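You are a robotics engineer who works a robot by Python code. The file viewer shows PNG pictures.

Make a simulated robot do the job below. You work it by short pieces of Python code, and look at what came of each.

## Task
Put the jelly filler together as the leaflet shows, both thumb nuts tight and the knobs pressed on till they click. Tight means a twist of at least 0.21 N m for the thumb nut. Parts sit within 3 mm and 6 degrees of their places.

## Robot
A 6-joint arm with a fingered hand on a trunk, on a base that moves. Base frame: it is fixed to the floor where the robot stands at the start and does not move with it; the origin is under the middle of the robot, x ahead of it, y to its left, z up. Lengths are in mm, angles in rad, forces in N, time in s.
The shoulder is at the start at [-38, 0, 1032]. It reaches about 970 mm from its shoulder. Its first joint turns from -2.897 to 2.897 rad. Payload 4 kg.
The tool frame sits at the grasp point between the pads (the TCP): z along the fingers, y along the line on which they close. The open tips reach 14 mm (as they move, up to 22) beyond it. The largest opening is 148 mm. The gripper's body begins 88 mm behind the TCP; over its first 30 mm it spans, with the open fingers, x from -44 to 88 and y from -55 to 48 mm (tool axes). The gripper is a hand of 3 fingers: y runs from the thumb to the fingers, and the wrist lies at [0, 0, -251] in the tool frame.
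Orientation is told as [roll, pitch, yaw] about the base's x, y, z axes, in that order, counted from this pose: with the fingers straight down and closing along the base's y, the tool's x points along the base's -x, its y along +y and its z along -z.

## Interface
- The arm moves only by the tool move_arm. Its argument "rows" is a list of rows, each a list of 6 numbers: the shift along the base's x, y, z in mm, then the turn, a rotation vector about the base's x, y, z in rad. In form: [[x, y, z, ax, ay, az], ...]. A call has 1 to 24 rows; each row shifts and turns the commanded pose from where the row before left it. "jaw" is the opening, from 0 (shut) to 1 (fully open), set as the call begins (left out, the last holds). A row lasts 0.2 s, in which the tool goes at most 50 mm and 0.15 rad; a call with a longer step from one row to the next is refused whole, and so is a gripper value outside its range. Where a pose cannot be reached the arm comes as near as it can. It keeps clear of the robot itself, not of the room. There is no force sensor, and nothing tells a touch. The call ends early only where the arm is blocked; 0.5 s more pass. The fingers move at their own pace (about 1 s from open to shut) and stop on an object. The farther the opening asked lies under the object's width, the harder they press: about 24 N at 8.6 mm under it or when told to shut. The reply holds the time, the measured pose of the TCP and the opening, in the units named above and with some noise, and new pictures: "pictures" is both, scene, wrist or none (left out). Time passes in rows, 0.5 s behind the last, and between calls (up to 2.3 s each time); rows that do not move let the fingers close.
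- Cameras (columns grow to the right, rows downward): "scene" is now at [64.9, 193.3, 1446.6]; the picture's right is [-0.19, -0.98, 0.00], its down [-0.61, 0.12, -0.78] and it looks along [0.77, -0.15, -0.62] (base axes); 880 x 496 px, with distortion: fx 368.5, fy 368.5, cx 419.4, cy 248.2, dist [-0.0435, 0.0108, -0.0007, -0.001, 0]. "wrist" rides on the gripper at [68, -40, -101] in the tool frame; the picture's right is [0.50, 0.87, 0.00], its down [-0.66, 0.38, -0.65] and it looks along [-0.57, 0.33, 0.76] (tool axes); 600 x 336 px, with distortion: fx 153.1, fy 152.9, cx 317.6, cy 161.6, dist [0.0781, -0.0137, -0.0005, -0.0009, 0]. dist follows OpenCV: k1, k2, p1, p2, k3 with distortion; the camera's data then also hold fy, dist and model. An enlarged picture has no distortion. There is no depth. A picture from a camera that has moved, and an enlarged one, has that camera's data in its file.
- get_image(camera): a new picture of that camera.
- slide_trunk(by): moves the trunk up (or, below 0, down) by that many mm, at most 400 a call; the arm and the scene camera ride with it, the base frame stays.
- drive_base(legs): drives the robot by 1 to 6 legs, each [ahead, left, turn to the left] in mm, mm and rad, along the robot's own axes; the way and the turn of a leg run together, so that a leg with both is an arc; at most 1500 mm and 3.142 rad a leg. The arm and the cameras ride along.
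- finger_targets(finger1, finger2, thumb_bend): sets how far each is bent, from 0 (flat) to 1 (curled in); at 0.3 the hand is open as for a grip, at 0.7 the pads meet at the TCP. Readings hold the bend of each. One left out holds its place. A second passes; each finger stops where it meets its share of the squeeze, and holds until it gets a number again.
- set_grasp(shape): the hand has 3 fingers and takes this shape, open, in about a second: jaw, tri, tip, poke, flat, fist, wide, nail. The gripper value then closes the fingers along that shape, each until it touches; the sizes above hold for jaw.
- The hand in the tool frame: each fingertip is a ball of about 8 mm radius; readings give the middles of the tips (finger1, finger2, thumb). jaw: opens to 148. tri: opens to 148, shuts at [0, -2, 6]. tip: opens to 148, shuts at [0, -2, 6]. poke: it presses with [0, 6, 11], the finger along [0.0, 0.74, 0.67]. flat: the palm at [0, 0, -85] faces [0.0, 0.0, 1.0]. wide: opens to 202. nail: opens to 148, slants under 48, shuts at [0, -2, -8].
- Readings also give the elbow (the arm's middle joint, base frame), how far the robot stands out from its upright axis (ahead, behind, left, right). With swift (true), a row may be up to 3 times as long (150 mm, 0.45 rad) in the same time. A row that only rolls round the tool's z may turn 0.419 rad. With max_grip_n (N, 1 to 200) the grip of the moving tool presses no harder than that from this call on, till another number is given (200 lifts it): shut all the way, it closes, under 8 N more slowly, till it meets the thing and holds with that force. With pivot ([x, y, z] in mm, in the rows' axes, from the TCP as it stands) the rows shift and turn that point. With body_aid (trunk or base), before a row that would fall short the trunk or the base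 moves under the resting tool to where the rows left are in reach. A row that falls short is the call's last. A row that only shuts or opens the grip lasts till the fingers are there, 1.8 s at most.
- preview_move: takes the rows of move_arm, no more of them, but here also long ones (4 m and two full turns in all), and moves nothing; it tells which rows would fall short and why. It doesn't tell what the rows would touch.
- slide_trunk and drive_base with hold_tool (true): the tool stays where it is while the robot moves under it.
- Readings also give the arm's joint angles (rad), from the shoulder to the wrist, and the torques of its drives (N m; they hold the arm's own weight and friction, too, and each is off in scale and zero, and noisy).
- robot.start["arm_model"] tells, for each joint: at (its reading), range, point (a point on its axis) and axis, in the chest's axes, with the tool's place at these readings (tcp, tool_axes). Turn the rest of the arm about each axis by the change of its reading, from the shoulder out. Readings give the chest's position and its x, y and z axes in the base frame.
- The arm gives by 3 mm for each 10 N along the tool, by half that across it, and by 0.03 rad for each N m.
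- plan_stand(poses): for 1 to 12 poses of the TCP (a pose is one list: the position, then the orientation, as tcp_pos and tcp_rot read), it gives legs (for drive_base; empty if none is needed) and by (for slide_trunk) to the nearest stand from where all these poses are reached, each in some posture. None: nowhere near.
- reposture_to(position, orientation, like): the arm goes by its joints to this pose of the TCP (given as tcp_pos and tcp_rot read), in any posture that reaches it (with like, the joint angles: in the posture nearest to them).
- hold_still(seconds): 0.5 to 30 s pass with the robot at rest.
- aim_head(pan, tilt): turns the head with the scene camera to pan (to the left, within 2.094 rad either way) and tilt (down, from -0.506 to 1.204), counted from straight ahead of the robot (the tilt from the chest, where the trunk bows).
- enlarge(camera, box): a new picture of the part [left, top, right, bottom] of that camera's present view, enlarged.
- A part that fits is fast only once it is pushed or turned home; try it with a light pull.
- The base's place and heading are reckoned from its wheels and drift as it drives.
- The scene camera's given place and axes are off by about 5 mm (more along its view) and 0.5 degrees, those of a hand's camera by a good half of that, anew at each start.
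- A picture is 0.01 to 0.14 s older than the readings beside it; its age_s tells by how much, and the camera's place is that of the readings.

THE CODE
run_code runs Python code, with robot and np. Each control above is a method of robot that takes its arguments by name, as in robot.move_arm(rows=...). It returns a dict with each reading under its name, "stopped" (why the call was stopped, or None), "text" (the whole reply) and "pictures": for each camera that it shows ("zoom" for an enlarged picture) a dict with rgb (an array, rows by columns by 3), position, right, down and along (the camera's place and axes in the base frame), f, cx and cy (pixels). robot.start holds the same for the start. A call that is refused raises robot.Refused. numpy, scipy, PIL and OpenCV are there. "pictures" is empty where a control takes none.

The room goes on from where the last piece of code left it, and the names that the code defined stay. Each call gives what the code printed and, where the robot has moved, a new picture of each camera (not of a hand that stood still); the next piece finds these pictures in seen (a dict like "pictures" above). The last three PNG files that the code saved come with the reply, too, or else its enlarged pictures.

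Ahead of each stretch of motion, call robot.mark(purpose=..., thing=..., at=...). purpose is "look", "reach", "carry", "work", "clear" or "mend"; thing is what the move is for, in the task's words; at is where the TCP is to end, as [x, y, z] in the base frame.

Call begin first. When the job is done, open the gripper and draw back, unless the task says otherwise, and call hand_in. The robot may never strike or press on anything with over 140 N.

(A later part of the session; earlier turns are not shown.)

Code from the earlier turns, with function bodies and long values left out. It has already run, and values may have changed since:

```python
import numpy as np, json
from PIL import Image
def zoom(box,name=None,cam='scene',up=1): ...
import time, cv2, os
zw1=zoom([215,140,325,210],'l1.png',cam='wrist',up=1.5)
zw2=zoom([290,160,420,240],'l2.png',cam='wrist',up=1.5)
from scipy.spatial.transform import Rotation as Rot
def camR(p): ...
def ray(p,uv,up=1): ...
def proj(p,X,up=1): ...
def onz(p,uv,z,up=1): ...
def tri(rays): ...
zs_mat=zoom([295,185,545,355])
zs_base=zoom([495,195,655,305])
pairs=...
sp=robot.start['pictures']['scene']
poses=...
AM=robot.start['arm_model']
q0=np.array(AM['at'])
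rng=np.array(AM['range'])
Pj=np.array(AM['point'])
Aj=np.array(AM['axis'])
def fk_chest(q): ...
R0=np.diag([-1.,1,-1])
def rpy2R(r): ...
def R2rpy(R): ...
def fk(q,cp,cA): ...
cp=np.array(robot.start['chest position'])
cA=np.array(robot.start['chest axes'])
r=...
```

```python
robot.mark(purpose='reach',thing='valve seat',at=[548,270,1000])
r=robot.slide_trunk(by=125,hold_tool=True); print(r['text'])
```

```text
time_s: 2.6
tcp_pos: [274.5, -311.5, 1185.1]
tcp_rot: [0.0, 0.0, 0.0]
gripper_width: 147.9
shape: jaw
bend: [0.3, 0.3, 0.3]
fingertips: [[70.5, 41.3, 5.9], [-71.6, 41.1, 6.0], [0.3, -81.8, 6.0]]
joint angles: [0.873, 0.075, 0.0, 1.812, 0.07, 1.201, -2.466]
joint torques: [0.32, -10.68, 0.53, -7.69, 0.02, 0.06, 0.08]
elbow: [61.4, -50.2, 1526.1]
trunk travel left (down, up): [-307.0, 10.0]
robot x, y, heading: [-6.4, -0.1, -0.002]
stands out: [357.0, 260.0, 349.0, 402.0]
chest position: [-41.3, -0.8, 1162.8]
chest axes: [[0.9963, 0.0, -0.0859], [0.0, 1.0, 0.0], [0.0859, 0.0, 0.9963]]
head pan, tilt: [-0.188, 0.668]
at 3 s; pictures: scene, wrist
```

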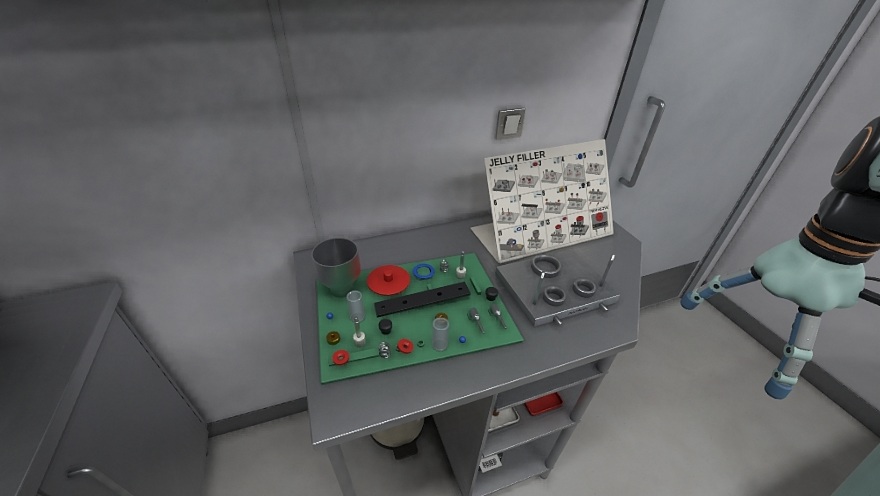

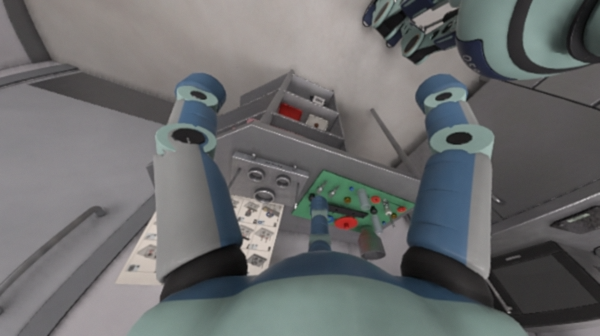

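```python
from scipy.optimize import least_squares
def ik(p,R,cp,cA,qi):
    idx=[0,1,3,4,5,6]
    def f(x):
        q=np.array(qi,float); q[idx]=x
        pp,RR,_=fk(q,cp,cA)
        return np.r_[pp-p, 200*Rot.from_matrix(RR@R.T).as_rotvec()]
    s=least_squares(f,np.clip(np.array(qi)[idx],rng[idx,0]+1e-4,rng[idx,1]-1e-4),bounds=(rng[idx,0],rng[idx,1]))
    q=np.array(qi,float); q[idx]=s.x
    return q,np.linalg.norm(s.fun)
cp=np.array(r['chest position']); cA=np.array(r['chest axes']); qn=r['joint angles']
for st in ([140,-30],[160,0]):
    print(st)
    for p in poses:
        q,e=ik(np.array(p[:3])-np.r_[st,0],rpy2R(p[3:]),cp,cA,[0,0.8,0,1,0,1.2,-3.])
        print(p[:3],q,round(e,1))
for nm,ps in dict(c=poses[2:3],d=poses[3:4],e=poses[4:5],h=poses[8:9],k=[poses[k] for k in (0,1,4,5,6,7,9,10)],m=[[772,264,1000,0,0,0],[772,264,1040,0,0,0]],n=[[840,0,910,0,0,0]],o=[[860,0,910,0,0,0]],p=[[880,0,910,0,0,0]]).items():
    rr=robot.plan_stand(poses=ps); print(nm,rr['text'].replace('\n',' '))
```

```text
[140, -30]
[548, 270, 905] [-0.62  0.67  0.    1.77 -0.08  0.64 -0.88] 0.0
[675, 294, 900] [-0.54  0.93  0.    1.21 -0.05  0.93 -1.  ] 0.0
[790, 255, 1000] [-0.41  1.27  0.    0.21 -0.03  1.58 -1.16] 1.3
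[790, 255, 1100] [-0.42  1.13  0.    0.21 -0.04  1.67 -1.16] 13.4
[810, 0, 910] [-0.05  1.05  0.    0.9  -0.    1.11 -1.52] 0.0
[790, -90, 960] [ 0.09  0.92  0.    1.02  0.01  1.12 -1.66] 0.0
[630, -341, 920] [ 0.56  0.79  0.    1.45  0.06  0.83 -2.17] 0.0
[638, -395, 1060] [ 0.63  0.71  0.    1.16  0.05  1.2  -2.22] 0.0
[728, -282, 1180] [ 0.41  0.77  0.    0.68  0.03  1.61 -1.98] 0.0
[530, -380, 902] [ 0.72  0.71  0.    1.7   0.09  0.67 -2.36] 0.0
[550, 0, 900] [-0.07  0.51  0.    2.11 -0.01  0.44 -1.48] 0.0
[160, 0]
[548, 270, 905] [-0.6   0.61  0.    1.9  -0.09  0.57 -0.9 ] 0.0
[675, 294, 900] [-0.51  0.85  0.    1.38 -0.06  0.83 -1.02] 0.0
[790, 255, 1000] [-0.38  0.99  0.    0.77 -0.03  1.3  -1.18] 0.0
[790, 255, 1100] [-0.39  0.98  0.    0.5  -0.03  1.58 -1.18] 0.0
[810, 0, 910] [-0.    0.98  0.    1.05 -0.    1.03 -1.57] 0.0
[790, -90, 960] [ 0.14  0.87  0.    1.13  0.01  1.06 -1.72] 0.0
[630, -341, 920] [ 0.62  0.79  0.    1.45  0.07  0.83 -2.23] 0.0
[638, -395, 1060] [ 0.69  0.72  0.    1.15  0.06  1.21 -2.28] 0.0
[728, -282, 1180] [ 0.47  0.74  0.    0.74  0.04  1.58 -2.04] 0.0
[530, -380, 902] [ 0.78  0.72  0.    1.68  0.1   0.68 -2.43] 0.0
[550, 0, 900] [-0.    0.48  0.    2.18 -0.    0.39 -1.57] 0.0
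c legs: [[525.0, 600.0, 0.0], [0.0, 0.0, 0.262]] by: 0.0
d legs: [[525.0, 600.0, 0.0], [0.0, 0.0, 0.262]] by: 0.0
e legs: [[150.0, 0.0, 0.0]] by: 0.0
h legs: [[225.0, -450.0, 0.0]] by: 0.0
k legs: [[150.0, -75.0, 0.0]] by: 0.0
m legs: [[525.0, 600.0, 0.0], [0.0, 0.0, 0.262]] by: 0.0
n legs: [[675.0, 525.0, 0.0], [0.0, 0.0, 1.571]] by: -200.0
o legs: [[675.0, 525.0, 0.0], [0.0, 0.0, 1.571]] by: -200.0
p legs: [[675.0, 525.0, 0.0], [0.0, 0.0, 1.571]] by: -200.0
at 3 s; pictures: scene, wrist
```

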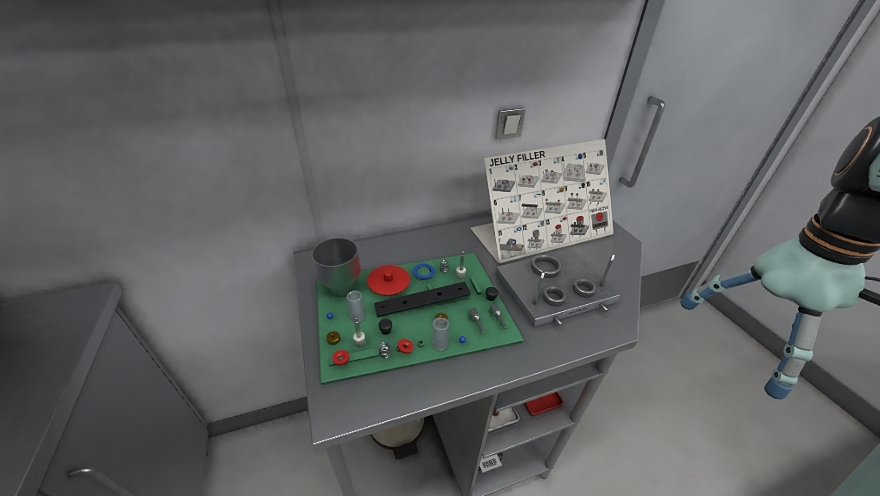

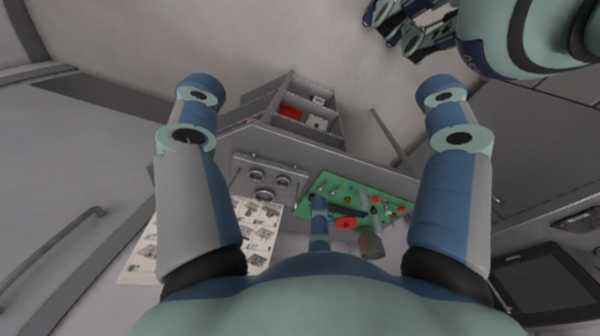

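```python
robot.mark(purpose='reach',thing='valve seat',at=[435,-311,1185])
r=robot.drive_base(legs=[[162,0,0]]); print(r['text'])
p=r['pictures']['scene']; print(p['position'])
d=np.array([650,-80,900])-p['position']; print(np.arctan2(d[1],d[0]), np.arctan2(-d[2],np.hypot(d[0],d[1])))
r=robot.aim_head(pan=-0.45,tilt=0.85); print(r['text'])
```

```text
time_s: 4.6
tcp_pos: [436.3, -309.4, 1186.3]
tcp_rot: [0.0, -0.001, 0.002]
gripper_width: 147.9
shape: jaw
bend: [0.3, 0.3, 0.3]
fingertips: [[70.5, 41.3, 5.9], [-71.6, 41.1, 6.0], [0.3, -81.8, 6.0]]
joint angles: [0.873, 0.075, 0.0, 1.812, 0.07, 1.203, -2.466]
joint torques: [0.37, -10.45, 0.63, -7.6, 0.02, 0.03, 0.05]
elbow: [222.8, -50.6, 1525.1]
trunk travel left (down, up): [-307.0, 10.0]
robot x, y, heading: [161.9, 3.3, 0.004]
stands out: [357.0, 260.0, 349.0, 402.0]
chest position: [120.1, 2.0, 1162.1]
chest axes: [[0.9963, 0.0015, -0.0856], [-0.0016, 1.0, 0.0], [0.0856, 0.0001, 0.9963]]
head pan, tilt: [-0.188, 0.668]
[ 217.   195.5 1575.1]
-0.5666544958618357 0.9207957317552562
time_s: 5.7
tcp_pos: [437.2, -308.1, 1185.5]
tcp_rot: [0.0, -0.001, 0.002]
gripper_width: 147.9
shape: jaw
bend: [0.3, 0.3, 0.3]
fingertips: [[70.5, 41.3, 5.9], [-71.6, 41.1, 6.0], [0.3, -81.8, 6.0]]
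joint angles: [0.873, 0.073, 0.0, 1.812, 0.07, 1.203, -2.466]
joint torques: [0.46, -10.35, 0.7, -7.38, -0.08, 0.0, 0.09]
elbow: [222.8, -50.6, 1525.1]
trunk travel left (down, up): [-307.0, 10.0]
robot x, y, heading: [162.1, 3.3, 0.004]
stands out: [357.0, 260.0, 357.0, 402.0]
chest position: [119.7, 1.6, 1163.6]
chest axes: [[0.9963, 0.0015, -0.0859], [-0.0016, 1.0, 0.0], [0.0859, 0.0001, 0.9963]]
head pan, tilt: [-0.449, 0.852]
at 6 s; pictures: scene, wrist
```

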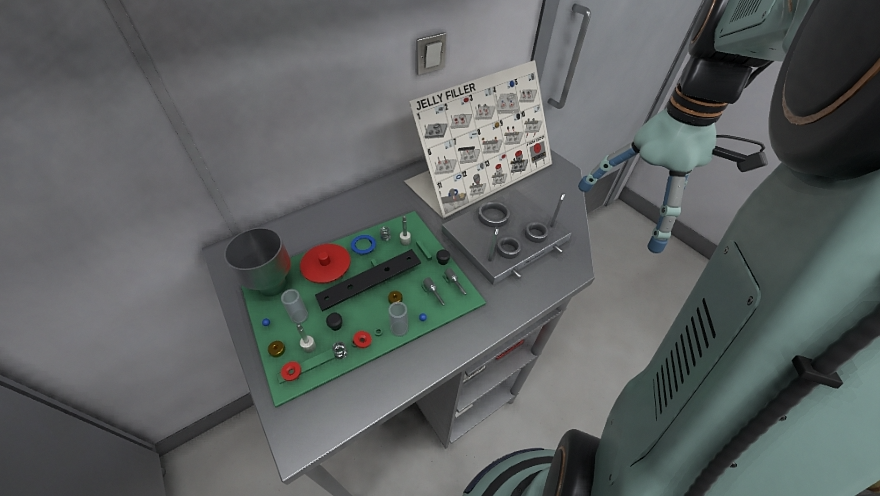

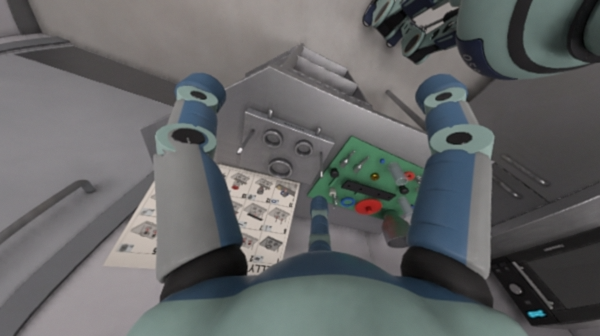

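```python
ims=[]
for i in range(6):
    rr=robot.get_image(camera='wrist')
    p=rr['pictures']['wrist']; ims.append(p['rgb'].mean(2).astype(np.float32))
    print(rr.get('time_s'),rr.get('tcp_pos'),rr.get('tcp_rot'),p['position'],p['along'], cv2.phaseCorrelate(ims[0][90:220,230:400],ims[-1][90:220,230:400])[0])
print(rr['text'])
z=zoom([215,95,345,190],'l1.png',cam='wrist',up=2)
z=zoom([435,180,585,290],'l2.png',up=1.5)
```

```text
None None None [ 368.  -347.2 1287.6] [ 0.57  0.33 -0.76] (0.0, 0.5)
None None None [ 368.  -347.2 1287.6] [ 0.57  0.33 -0.76] (0.006579234534910938, 0.4993076113885877)
None None None [ 368.  -347.2 1287.6] [ 0.57  0.33 -0.76] (-0.002033306709947169, 0.477649793538248)
None None None [ 368.  -347.2 1287.6] [ 0.57  0.33 -0.76] (-0.00035670286752065294, 0.5047789152299771)
None None None [ 368.  -347.2 1287.6] [ 0.57  0.33 -0.76] (0.0011451722337909587, 0.49473745237915523)
None None None [ 368.  -347.2 1287.6] [ 0.57  0.33 -0.76] (-0.01165186743543245, 0.49991812082004117)
taken
at 6 s; pictures: l1.png, l2.png
```

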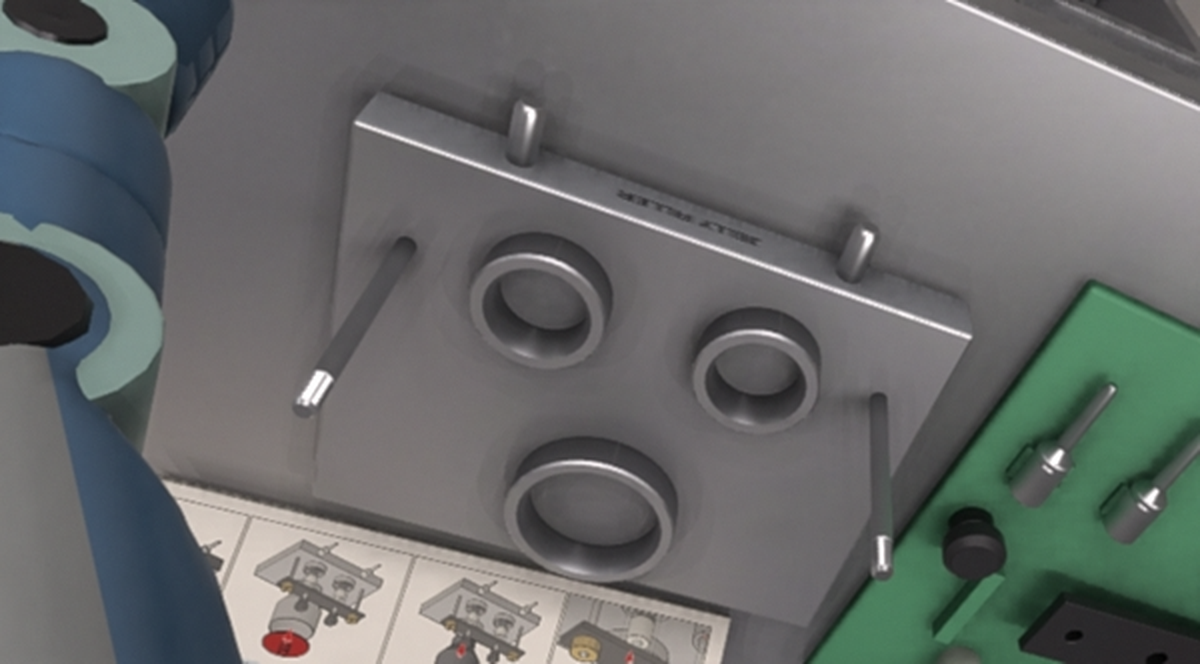

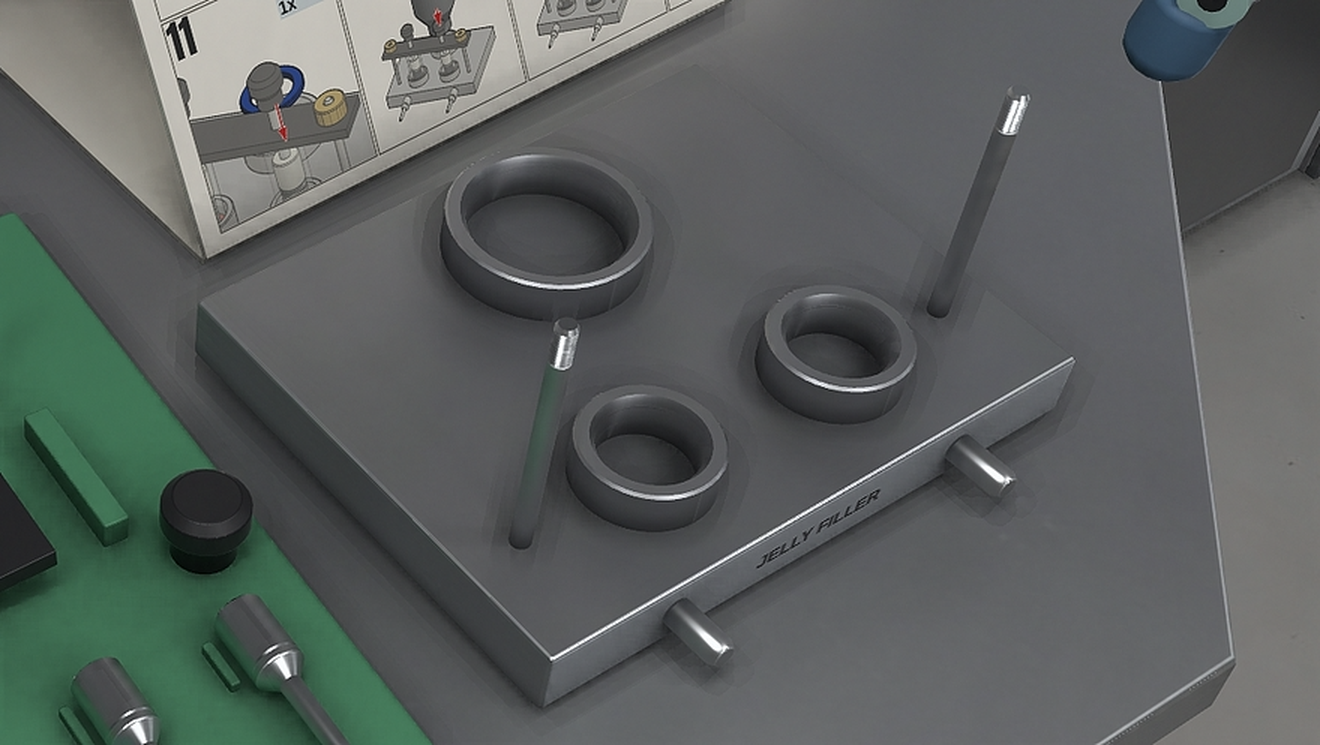

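```python
import pickle, glob
from scipy import ndimage as ndi
LOG=[]; LAST=r
def cam_now(cam):
    return robot.get_image(camera=cam)['pictures'][cam]
def hires(cam,uvbox,scale=6.0,base=None):
    """undistorted, stitched picture; uvbox in undistorted pixels of the plain picture"""
    b=base or cam_now(cam); H,W=b['rgb'].shape[:2]
    f=b['f']*scale
    x0,y0,x1,y1=[(uvbox[0]-b['cx'])/b['f'],(uvbox[1]-b['cy'])/b['f'],(uvbox[2]-b['cx'])/b['f'],(uvbox[3]-b['cy'])/b['f']]
    w=int(round((x1-x0)*f)); h=int(round((y1-y0)*f))
    out={k:np.array(b[k],float) for k in ('position','right','down','along')}
    out.update(f=f,cx=-x0*f,cy=-y0*f,cam=cam)
    acc=np.zeros((h,w,3),np.float32); wt=np.zeros((h,w),np.float32)
    xs,ys=np.meshgrid((np.arange(w)-out['cx'])/f,(np.arange(h)-out['cy'])/f)
    R=camR(b); cs=np.array([[x,y,1] for x in np.linspace(x0,x1,5) for y in np.linspace(y0,y1,5)])
    uv=proj(b,cs@R.T+b['position']); lo=np.maximum(uv.min(0)-2,0); hi=np.minimum(uv.max(0)+2,[W,H])
    tw,th=W/scale,H/scale
    nx=max(1,int(np.ceil((hi[0]-lo[0]-tw)/(tw*0.85)))+1); ny=max(1,int(np.ceil((hi[1]-lo[1]-th)/(th*0.85)))+1)
    for l in (np.linspace(lo[0],hi[0]-tw,nx) if nx>1 else [np.clip((lo[0]+hi[0]-tw)/2,0,W-tw)]):
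        for t in (np.linspace(lo[1],hi[1]-th,ny) if ny>1 else [np.clip((lo[1]+hi[1]-th)/2,0,H-th)]):
            z=robot.enlarge(camera=cam,box=[float(l),float(t),float(l+tw),float(t+th)])['pictures']['zoom']
            zh,zw=z['rgb'].shape[:2]
            mx=(xs*z['f']+z['cx']).astype(np.float32); my=(ys*z['f']+z['cy']).astype(np.float32)
            ww=np.clip(np.minimum(np.minimum(mx,zw-1-mx),np.minimum(my,zh-1-my)),0,30)
            acc+=cv2.remap(z['rgb'].astype(np.float32),mx,my,cv2.INTER_CUBIC)*ww[...,None]; wt+=ww
    out['rgb']=np.clip(acc/np.maximum(wt,1e-6)[...,None],0,255).astype(np.uint8)
    return out
def hires_at(cam,X,rad,scale=6.0,asp=1.0):
    b=cam_now(cam); bb={k:v for k,v in b.items() if k not in('dist','fy')}
    X=np.atleast_2d(np.array(X,float)); uv=proj(bb,X); d=(X-b['position'])@camR(b)[:,2]
    rr=rad*b['f']/d
    box=[(uv[:,0]-rr*asp).min(),(uv[:,1]-rr).min(),(uv[:,0]+rr*asp).max(),(uv[:,1]+rr).max()]
    o=hires(cam,box,scale,b); o['tcp']=np.array(LAST['tcp_pos']); o['rot']=np.array(LAST['tcp_rot']); o['t']=LAST['time_s']; o['tips']=np.array(LAST['fingertips']); o['q']=np.array(LAST['joint angles'])
    return o
def show(p,name,curves=(),pts=(),up=1,gain=1.0,crop=None,gamma=1.0):
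    im=np.clip(255*(p['rgb']/255.*gain)**gamma,0,255).astype(np.uint8)
    if up!=1: im=cv2.resize(im,None,fx=up,fy=up,interpolation=cv2.INTER_CUBIC)
    im=np.ascontiguousarray(im)
    cols=[(255,255,0),(0,255,255),(255,0,255),(0,255,0),(255,128,0),(255,255,255)]
    for i,c in enumerate(curves):
        for u,v in proj(p,c,up):
            if np.isfinite(u+v) and abs(u)+abs(v)<1e5: cv2.circle(im,(int(u*16),int(v*16)),10,cols[i%6],-1,cv2.LINE_AA,4)
    for i,c in enumerate(pts):
        u,v=proj(p,c,up)[0]; cv2.drawMarker(im,(int(round(u)),int(round(v))),cols[i%6],cv2.MARKER_CROSS,12,1)
    if crop is not None: im=im[crop[1]:crop[3],crop[0]:crop[2]]
    if name: Image.fromarray(im).save(name)
    return im
def circ(c,rad,n=(0,0,1),N=48,a=(0,2*np.pi)):
    n=np.array(n,float);n/=np.linalg.norm(n); e1=np.cross([0,1,0],n) if abs(n[1])<0.9 else np.cross([0,0,1],n); e1/=np.linalg.norm(e1); e2=np.cross(n,e1)
    t=np.linspace(a[0],a[1],N,endpoint=False)
    return np.array(c,float)+rad*(np.outer(np.cos(t),e1)+np.outer(np.sin(t),e2))
V={}
t0=time.time()
V['s1base']=hires_at('scene',[[565,-180,900],[596,-424,900],[790,-210,900],[638,-395,1020],[780,-440,910]],25)
V['w1base']=hires_at('wrist',[[565,-180,900],[596,-424,900],[790,-210,900],[638,-395,1020],[780,-440,910]],25)
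V['s1mat']=hires_at('scene',[[500,320,890],[529,-139,890],[848,-123,890],[800,320,1020]],15)
V['w1mat']=hires_at('wrist',[[500,320,890],[529,-139,890],[848,-123,890],[800,320,1020]],15)
print(time.time()-t0,[v['rgb'].shape for v in V.values()])
show(V['s1base'],'l1.png');show(V['w1base'],'l2.png',up=1.5);show(V['s1mat'],'l3.png')
```

```text
16.002727031707764 [(681, 812, 3), (525, 728, 3), (1289, 1681, 3), (700, 902, 3)]
at 6 s; pictures: l1.png, l2.png, l3.png
```

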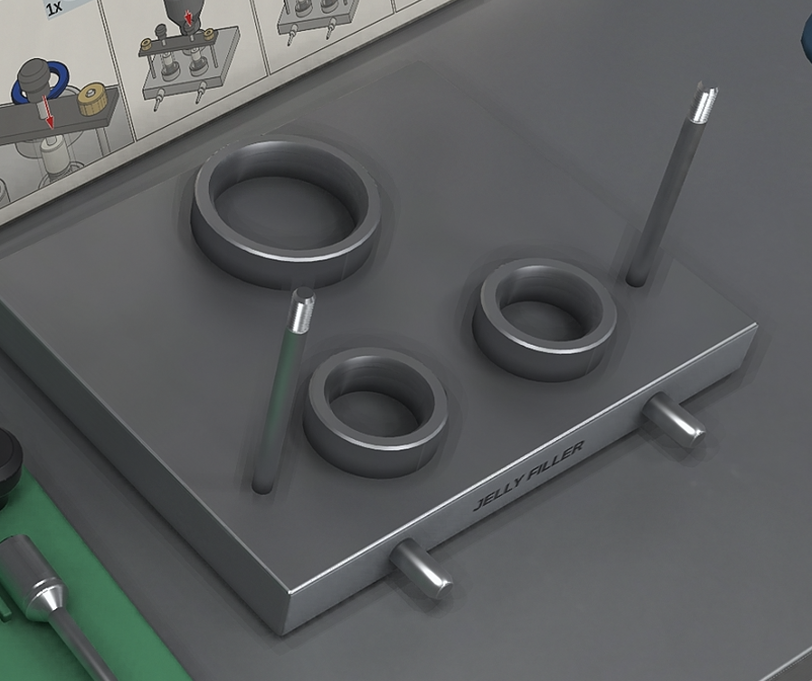

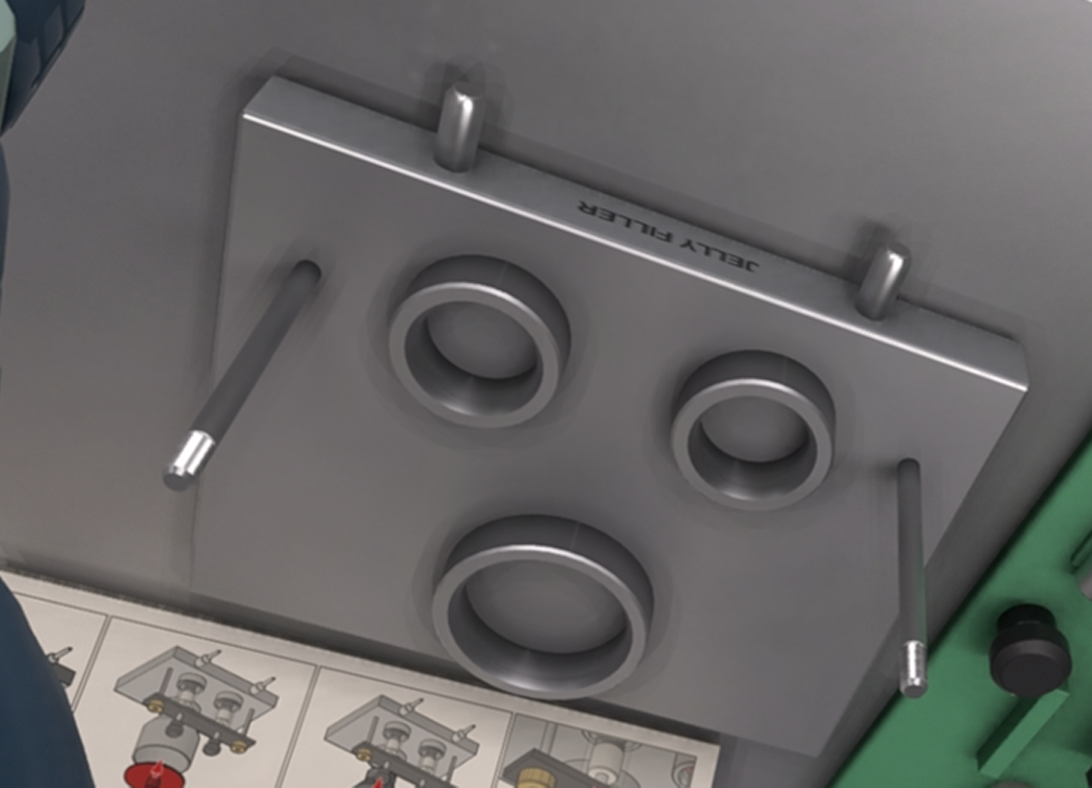

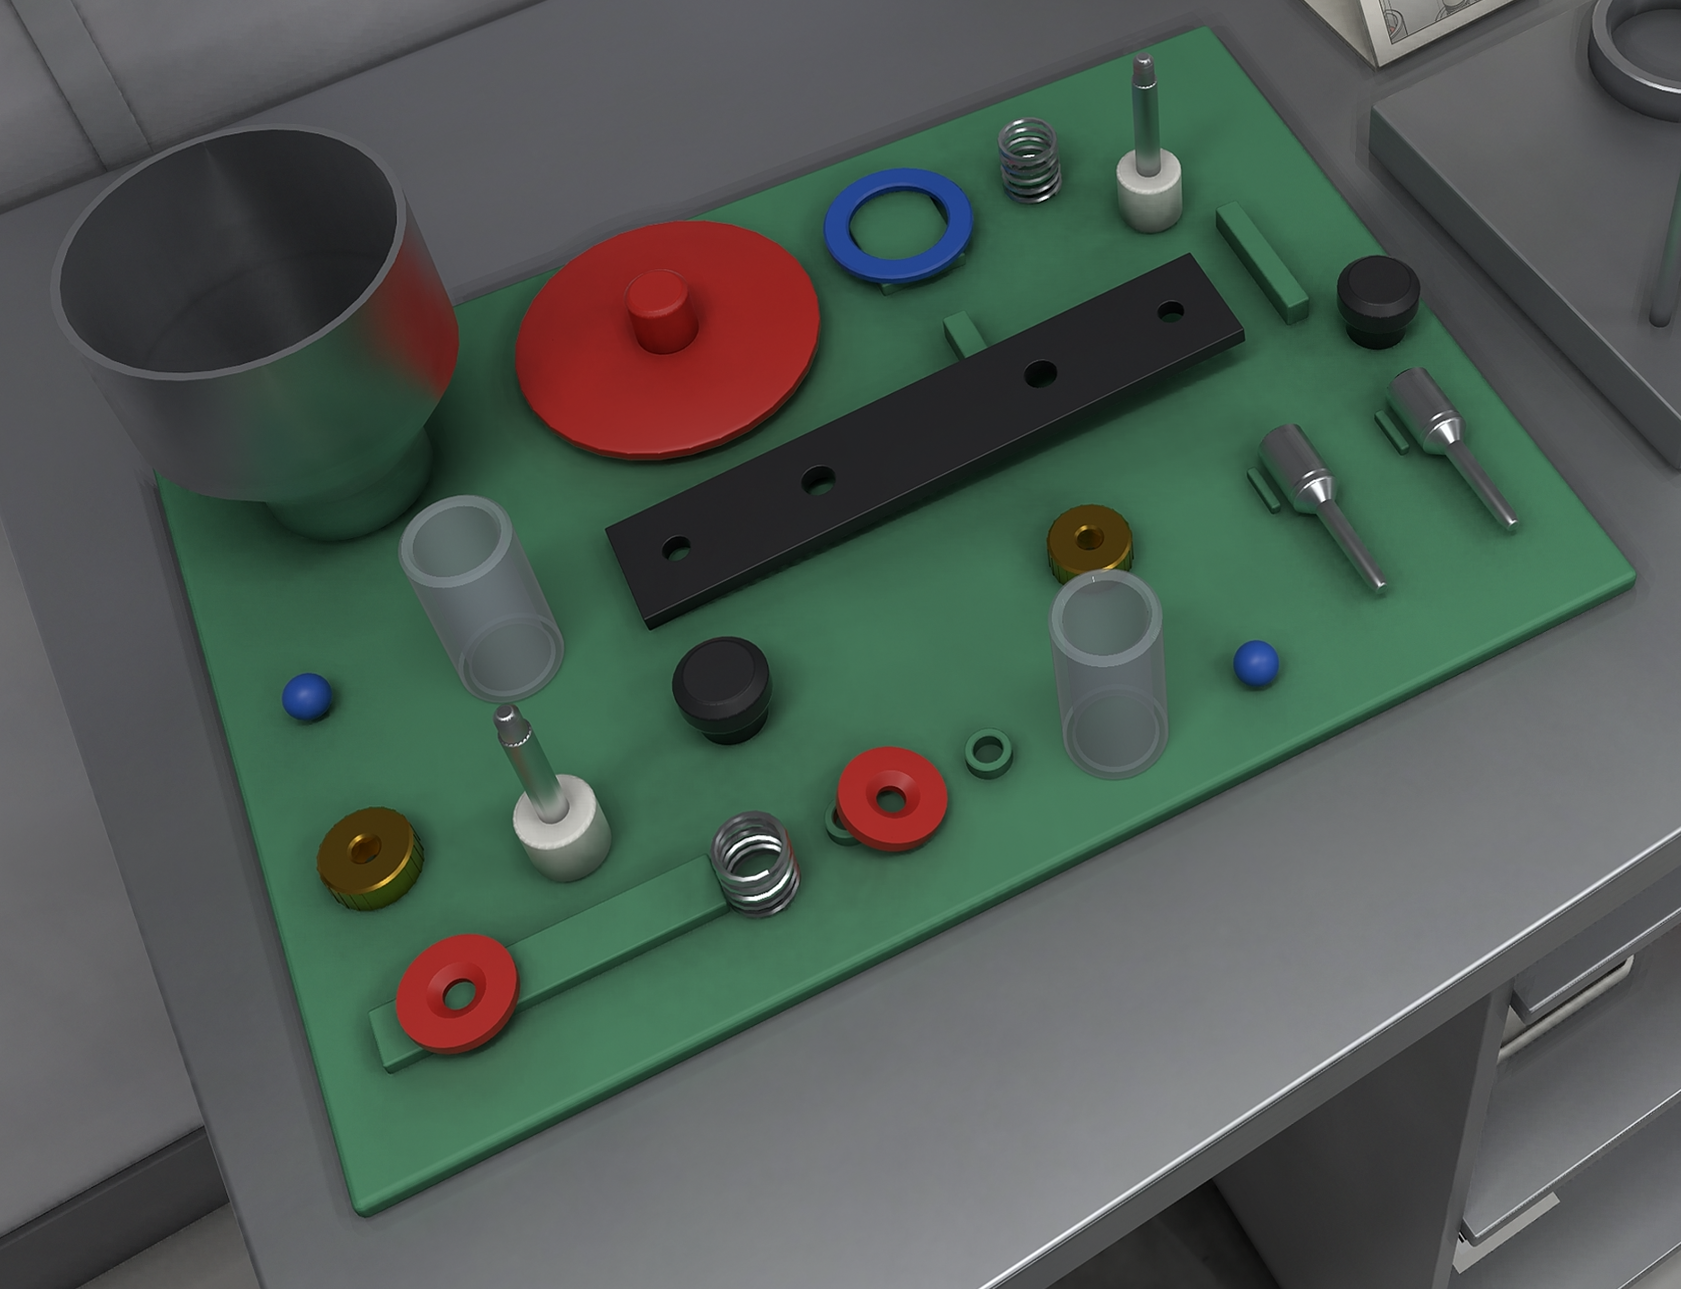

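```python
show(V['w1mat'],'l1.png',up=2)
bw=cam_now('wrist')
V['w1full']=hires('wrist',[130,40,510,290],4.0); show(V['w1full'],'l2.png')
```

```text
at 6 s; pictures: l1.png, l2.png
```

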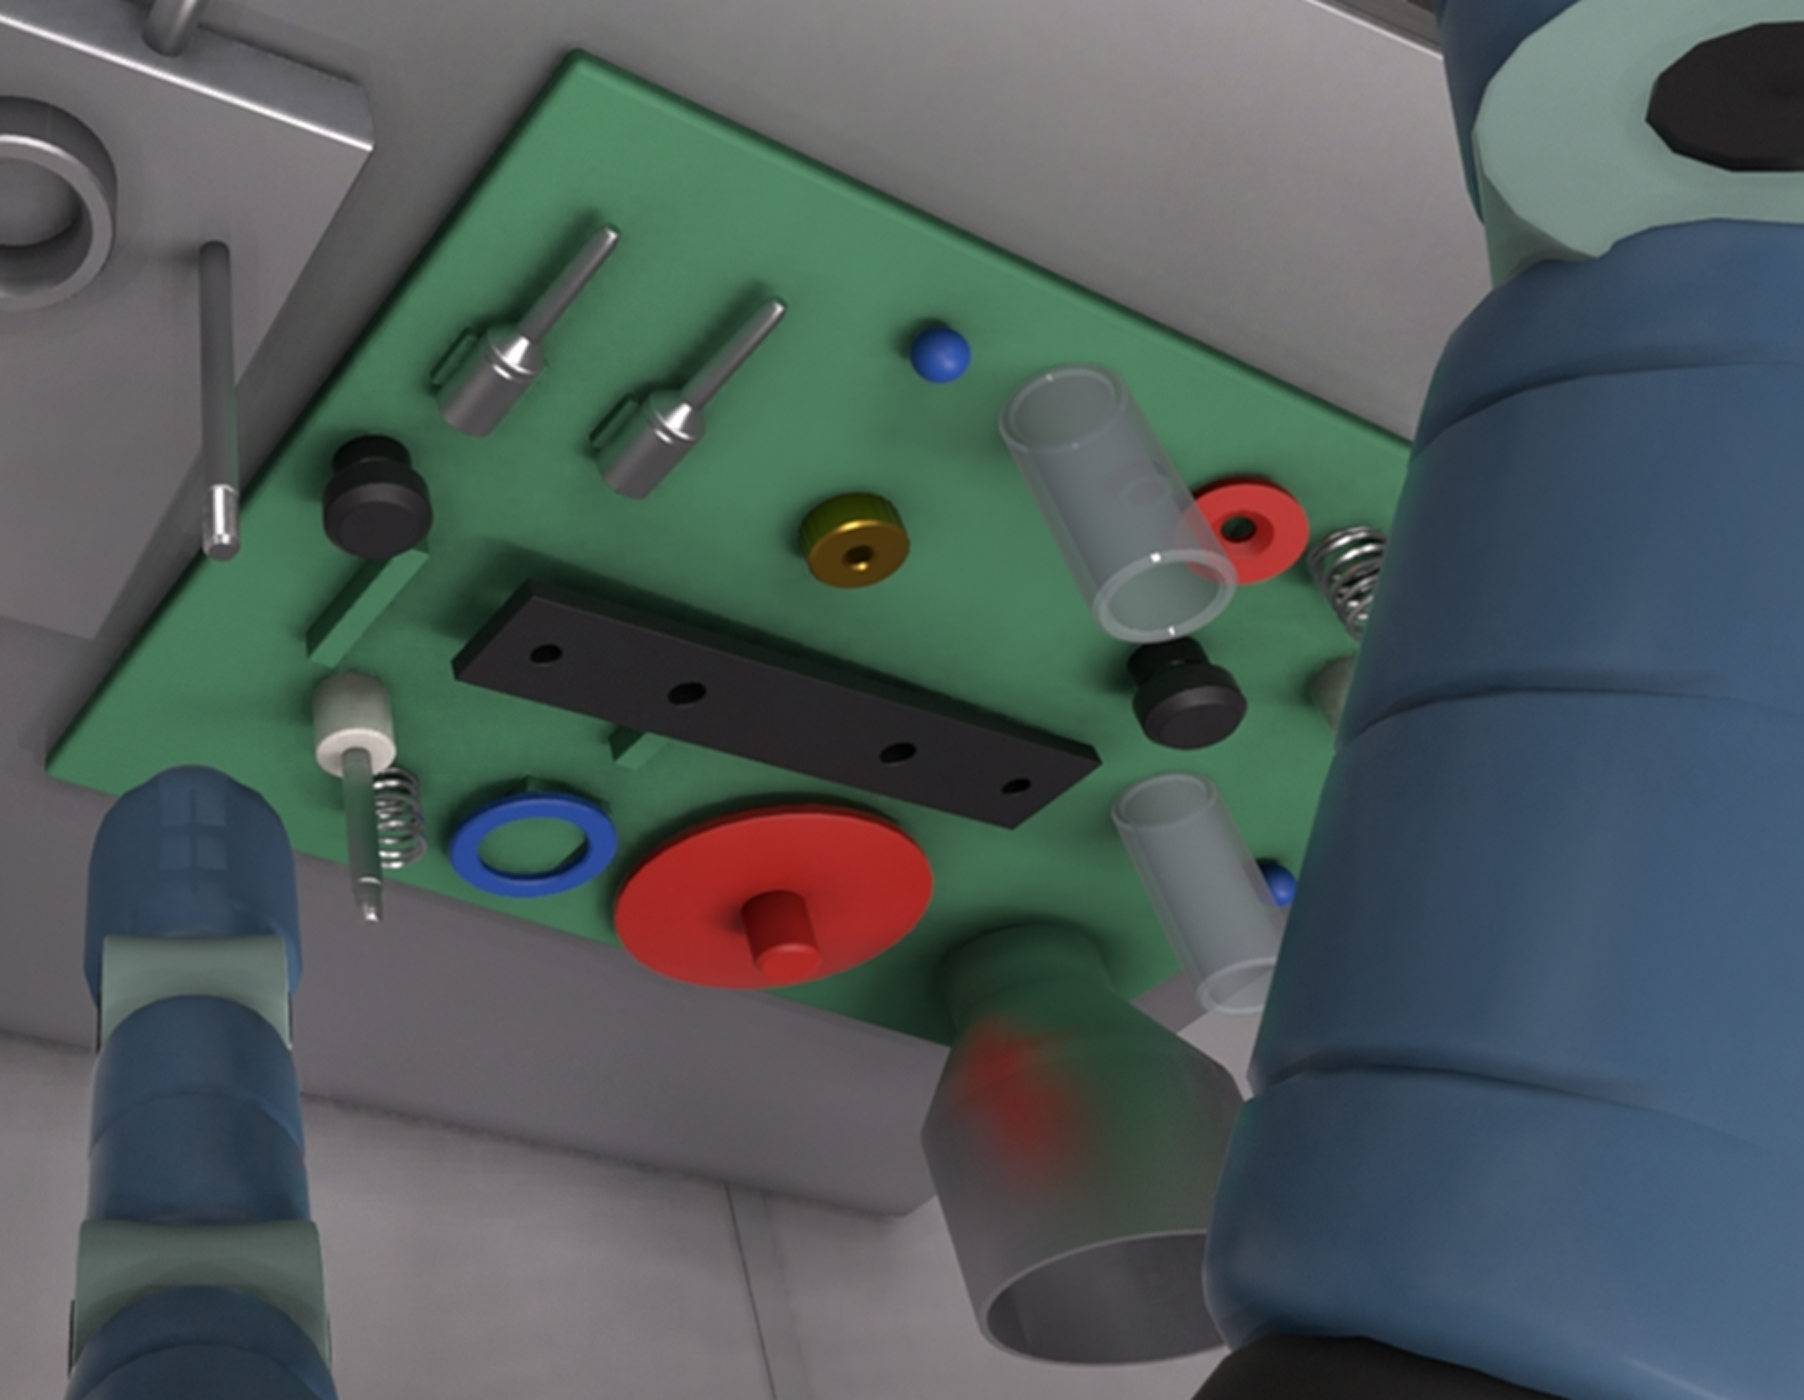

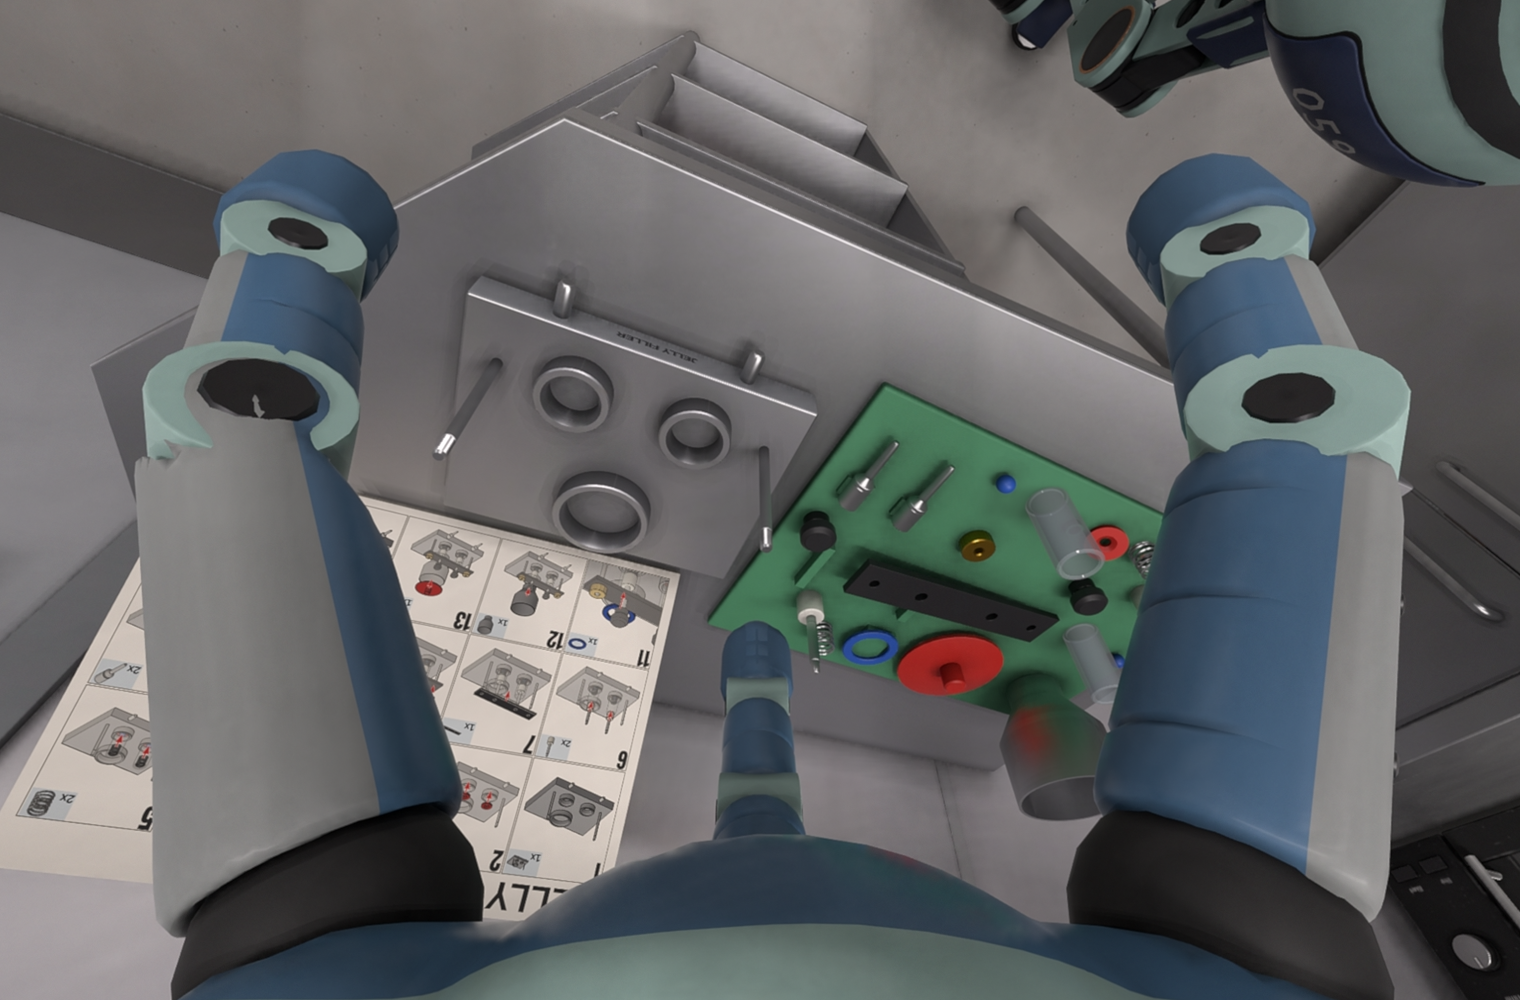

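```python
sm,wm,sb,wb=V['s1mat'],V['w1mat'],V['s1base'],V['w1base']
PM={'ballR':((1256,664),(940,355)),'nutRtop':((1089,537),(858,557)),'tubeRtop':((1105,617),(1166,597)),'tubeRbot':((1115,733),(1061,408)),'knobRtop':((1379,283),(377,528)),'knobLtop':((721,675),(1192,720)),
'nozAtip':((1382,586),(781,304)),'nozBtip':((1511,524),(613,230)),'h1':((677,547),(1016,786)),'h2':((818,479),(897,752)),'h3':((1040,373),(686,693)),'h4':((1170,311),(546,653)),
'brBL':((606,530),(1013,828)),'brFL':((646,617),(1101,762)),'brFR':((1244,329),(536,596)),'brBR':((1190,254),(457,679)),
'gasket':((898,222),(534,848)),'lidtop':((658,293),(788,963)),'pistRtop':((1143,58),(372,917)),'pistRsh':((1149,170),(356,752)),'tubeLtop':((456,541),(1243,986)),'tubeLbot':((512,656),(1165,801)),'seatR':((892,795),(1245,533)),'matBR':((1209,28),(48,770))}
PT={}
for k,(a,b) in PM.items():
    X,e=tri([ray(sm,a),ray(wm,b,2)]); PT[k]=X; print(k,X,e)
PB={'FLtop':((289,593),(1027,387)),'FRtop':((758,323),(244,116)),'FLbot':((284,636),(1020,341)),'sockL':((378,399),(751,443)),'sockR':((548,306),(474,354)),'sockH':((288,197),(540,622)),'rodL':((303,294),(914,689)),'rodR':((708,87),(177,482)),'rodLb':((262,487),(909,468)),'rodRb':((636,280),(308,271))}
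for k,(a,b) in PB.items():
    X,e=tri([ray(sb,a),ray(wb,b,1.5)]); PT[k]=X; print(k,X,e)
def size(p,X,px,up=1): return px/up*((X-p['position'])@camR(p)[:,2])/p['f']
print('ball',size(sm,PT['ballR'],45),'nut',size(sm,PT['nutRtop'],85),'tube',size(sm,PT['tubeRtop'],112),size(sm,PT['tubeRtop'],88),'seat',size(sm,PT['seatR'],110),'knob',size(sm,PT['knobRtop'],81),'piston',size(sm,PT['pistRsh'],64),'gasket',size(sm,PT['gasket'],149))
print('sock',size(sb,PT['sockL'],138),size(sb,PT['sockL'],108),size(sb,PT['sockH'],186))
print(np.linalg.norm(PT['h1']-PT['h4']),np.linalg.norm(PT['h2']-PT['h3']),np.linalg.norm(PT['rodL']-PT['rodR']),np.linalg.norm(PT['sockL']-PT['sockR']))
```

```text
ballR [549.52   2.58 900.9 ] [0.78, 0.78]
nutRtop [617.59  34.86 906.94] [0.78, 0.78]
tubeRtop [549.93  55.07 966.63] [0.95, 0.95]
tubeRbot [550.29  54.82 893.19] [0.79, 0.79]
knobRtop [ 668.2  -106.65  920.19] [0.03, 0.03]
knobLtop [612.18 168.03 919.48] [0.74, 0.74]
nozAtip [556.91 -49.84 903.27] [0.98, 0.98]
nozBtip [ 560.67 -103.95  901.95] [0.92, 0.92]
h1 [677.89 166.73 904.15] [1.08, 1.08]
h2 [681.48 113.02 907.88] [1.11, 1.11]
h3 [686.79  24.54 914.77] [0.86, 0.86]
h4 [689.79 -29.64 919.06] [0.84, 0.84]
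brBL [697.64 187.41 901.91] [0.9, 0.9]
brFL [655.63 184.42 902.19] [1.41, 1.41]
brFR [668.45 -50.14 921.33] [0.7, 0.7]
brBR [711.28 -47.77 920.99] [0.43, 0.43]
gasket [789.12  44.23 905.07] [0.7, 0.7]
lidtop [773.09 141.72 929.15] [0.34, 0.34]
pistRtop [760.54 -52.12 979.52] [0.91, 0.91]
pistRsh [760.25 -52.48 918.59] [0.56, 0.56]
tubeLtop [667.5  230.79 965.31] [0.07, 0.07]
tubeLbot [664.52 230.18 896.12] [1.42, 1.42]
seatR [554.22 130.89 904.35] [1.61, 1.61]
matBR [ 849.25 -120.35  893.39] [0.21, 0.21]
FLtop [ 564.34 -178.27  913.01] [0.81, 0.81]
FRtop [ 595.6  -420.76  916.63] [0.24, 0.24]
FLbot [ 562.84 -179.55  887.81] [0.55, 0.55]
sockL [ 618.06 -250.57  929.55] [0.62, 0.62]
sockR [ 629.64 -339.15  930.25] [0.46, 0.46]
sockH [ 726.53 -280.76  930.67] [0.56, 0.56]
rodL [ 611.1  -195.37 1017.55] [0.58, 0.58]
rodR [ 637.06 -392.24 1018.39] [0.32, 0.32]
rodLb [ 610.08 -195.53  915.13] [0.2, 0.2]
rodRb [ 635.91 -392.3   916.49] [0.03, 0.03]
ball 15.28771685360703 nut 29.902446822164332 tube 34.79878868819781 27.34190539786971 seat 35.56043776618506 knob 30.708596076807105 piston 25.434247355932776 gasket 59.197191356884474
sock 52.58029023539482 41.14979235813508 76.94135375218161
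197.3003117244996 88.9055116830156 198.57197661042792 89.34060193677186
at 6 s; pictures: none, as the robot has not moved
```

```python
CMD={'p':np.array([436.8,-308.7,1185.9]),'R':rpy2R([0,-0.0005,0.002])}
def Rz(yaw_deg,tilt=None):
    R=rpy2R([0,0,np.radians(yaw_deg)])
    return R if tilt is None else Rot.from_rotvec(tilt).as_matrix()@R
def rows_for(way,step=45,rstep=0.14,start=None,smooth=True,ease=True):
    """way: list of (p,R or None[,step]); corners rounded; returns rows"""
    p=(start or CMD)['p'].copy(); R=(start or CMD)['R'].copy()
    P=[p];RR=[R];T=[0.]
    for w in way:
        p1=np.array(w[0],float); R1=RR[-1] if w[1] is None else w[1]
        st=w[2] if len(w)>2 else step
        rv=Rot.from_matrix(R1@RR[-1].T).as_rotvec()
        dt=max(np.linalg.norm(p1-P[-1])/st,np.linalg.norm(rv)/rstep,1e-3)
        P.append(p1);RR.append(R1);T.append(T[-1]+dt)
    from scipy.spatial.transform import Slerp
    n=int(np.ceil(T[-1]-1e-6)); ts=np.linspace(0,T[-1],n+1)
    if ease and n>=4:
        wts=np.r_[0.5,np.ones(n-1),0.5]; ts=np.r_[0,np.cumsum(wts)]/wts.sum()*T[-1]
    ts=np.clip(ts,0,T[-1])
    P=np.array(P); ps=np.array([np.interp(ts,T,P[:,k]) for k in range(3)]).T
    if smooth and len(way)>1 and len(ps)>3:
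        ps[1:-1]=0.2*ps[:-2]+0.6*ps[1:-1]+0.2*ps[2:]
    Rs=Slerp(T,Rot.from_matrix(RR))(ts).as_matrix()
    return [list(map(float,np.r_[ps[i+1]-ps[i],Rot.from_matrix(Rs[i+1]@Rs[i].T).as_rotvec()])) for i in range(len(ts)-1)]
def report(r):
    e=np.array(r['tcp_pos'])-CMD['p']; er=Rot.from_matrix(rpy2R(r['tcp_rot'])@CMD['R'].T).as_rotvec()
    print('t',r['time_s'],'tcp',r['tcp_pos'],'rot',r['tcp_rot'],'err',e,np.round(er*1000,1),'w',r['gripper_width'],'stop',r['stopped'])
    print('   tips',r['fingertips'],'q',r['joint angles'],'tq',r['joint torques'],'chest',r['chest position'])
def send(rows,jaw=None,quiet=False,**kw):
    global LAST
    for i in range(0,len(rows),24):
        part=rows[i:i+24]; a=dict(kw)
        if jaw is not None and i==0: a['jaw']=float(jaw)
        r=robot.move_arm(rows=part,**a)
        for w in part:
            CMD['p']=CMD['p']+np.array(w[:3]); CMD['R']=Rot.from_rotvec(w[3:]).as_matrix()@CMD['R']
        LAST=r; LOG.append(dict(r={k:v for k,v in r.items() if k!='pictures'},p=CMD['p'].copy(),R=CMD['R'].copy(),jaw=jaw))
        if r['stopped']: print('STOPPED',r['text']); break
    if not quiet: report(r)
    return r
def go(way,jaw=None,step=45,quiet=False,smooth=True,ease=True,rstep=0.14,**kw):
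    return send(rows_for(way,step,rstep=rstep,smooth=smooth,ease=ease),jaw,quiet,**kw)
def J(w): return w/148.
h=hires_at('scene',[[437,-308,1186],[437,-308,1300]],110,scale=3)
T=np.array(LAST['tcp_pos']);Rt=rpy2R(LAST['tcp_rot'])
show(h,'l1.png',pts=[T+Rt@np.array(t) for t in LAST['fingertips']]+[T,T+Rt@[68,-40,-101],T+Rt@[0,0,-85]])
rows=rows_for([([548,270,1010],Rz(-10))]); print(len(rows))
print(robot.preview_move(rows=rows)['text'])
for n,uv,zz in [('seatL',(459,991),904),('nutL',(366,849),907),('pistL',(508,712),980),('sprL',(750,850),922),('sprR',(1026,138),922),('ballL',(307,696),901),('hoptop',(231,251),1015)]:
    PT[n]=onz(sm,uv,zz); print(n,PT[n])
```

```text
15
every row is in reach
fingertips at the last pose, as now bent (base frame): [[484.0, 322.0, 1004.0], [624.0, 298.0, 1003.0], [533.0, 189.0, 1004.0]]
seatL [551.61 271.96 904.  ]
nutL [609.05 287.73 907.  ]
pistL [589.42 229.06 980.  ]
sprL [547.96 178.1  922.  ]
sprR [795.4  -14.23 922.  ]
ballL [677.36 295.63 901.  ]
hoptop [ 773.74  267.41 1015.  ]
at 6 s; pictures: scene, wrist, l1.png
```

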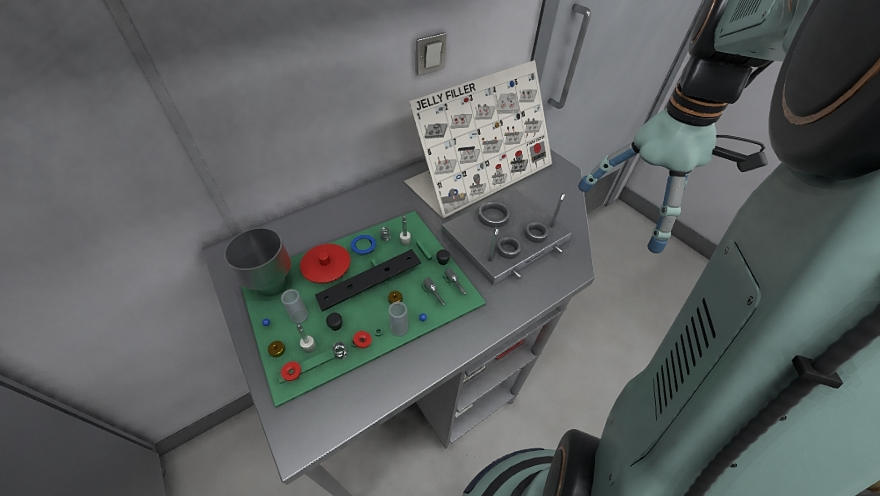

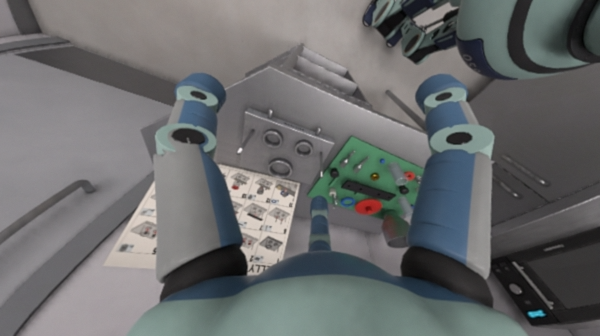

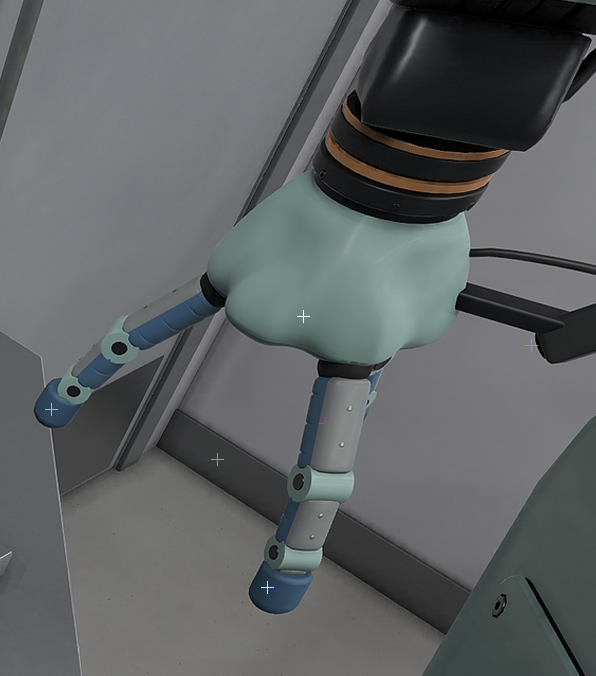

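```python
robot.mark(purpose='reach',thing='valve seat',at=[551,272,1000])
r=go([([520,100,1080],Rz(-20)),([551,272,1000],Rz(-30))],jaw=J(50),pictures='none')
V['w2']=hires_at('wrist',[[551,272,900]],75,asp=1.5); show(V['w2'],'l1.png',pts=[PT[k] for k in ('seatL','nutL','pistL','sprL','ballL')])
h=hires_at('scene',[[551,272,1000],[551,272,1100]],110,scale=3)
T=np.array(LAST['tcp_pos']);Rt=rpy2R(LAST['tcp_rot'])
show(h,'l2.png',pts=[T+Rt@np.array(t) for t in LAST['fingertips']]+[T,T+Rt@[68,-40,-101],T+Rt@[0,0,-85]])
```

```text
t 9.2 tcp [549.0, 272.5, 1000.4] rot [-0.002, 0.003, -0.525] err [-2.   0.5  0.4] [-0.2  3.6 -1.4] w 48.3 stop None
   tips [[27.5, 15.9, 6.2], [-28.7, 16.7, 5.9], [0.6, -33.2, 5.9]] q [-0.602, 0.429, 0.0, 1.861, -0.065, 0.785, -0.398] tq [-0.82, -15.37, 0.67, -6.01, 0.01, -0.03, 0.05] chest [119.6, 1.6, 1163.6]
at 9 s; pictures: scene, wrist, l1.png, l2.png
```

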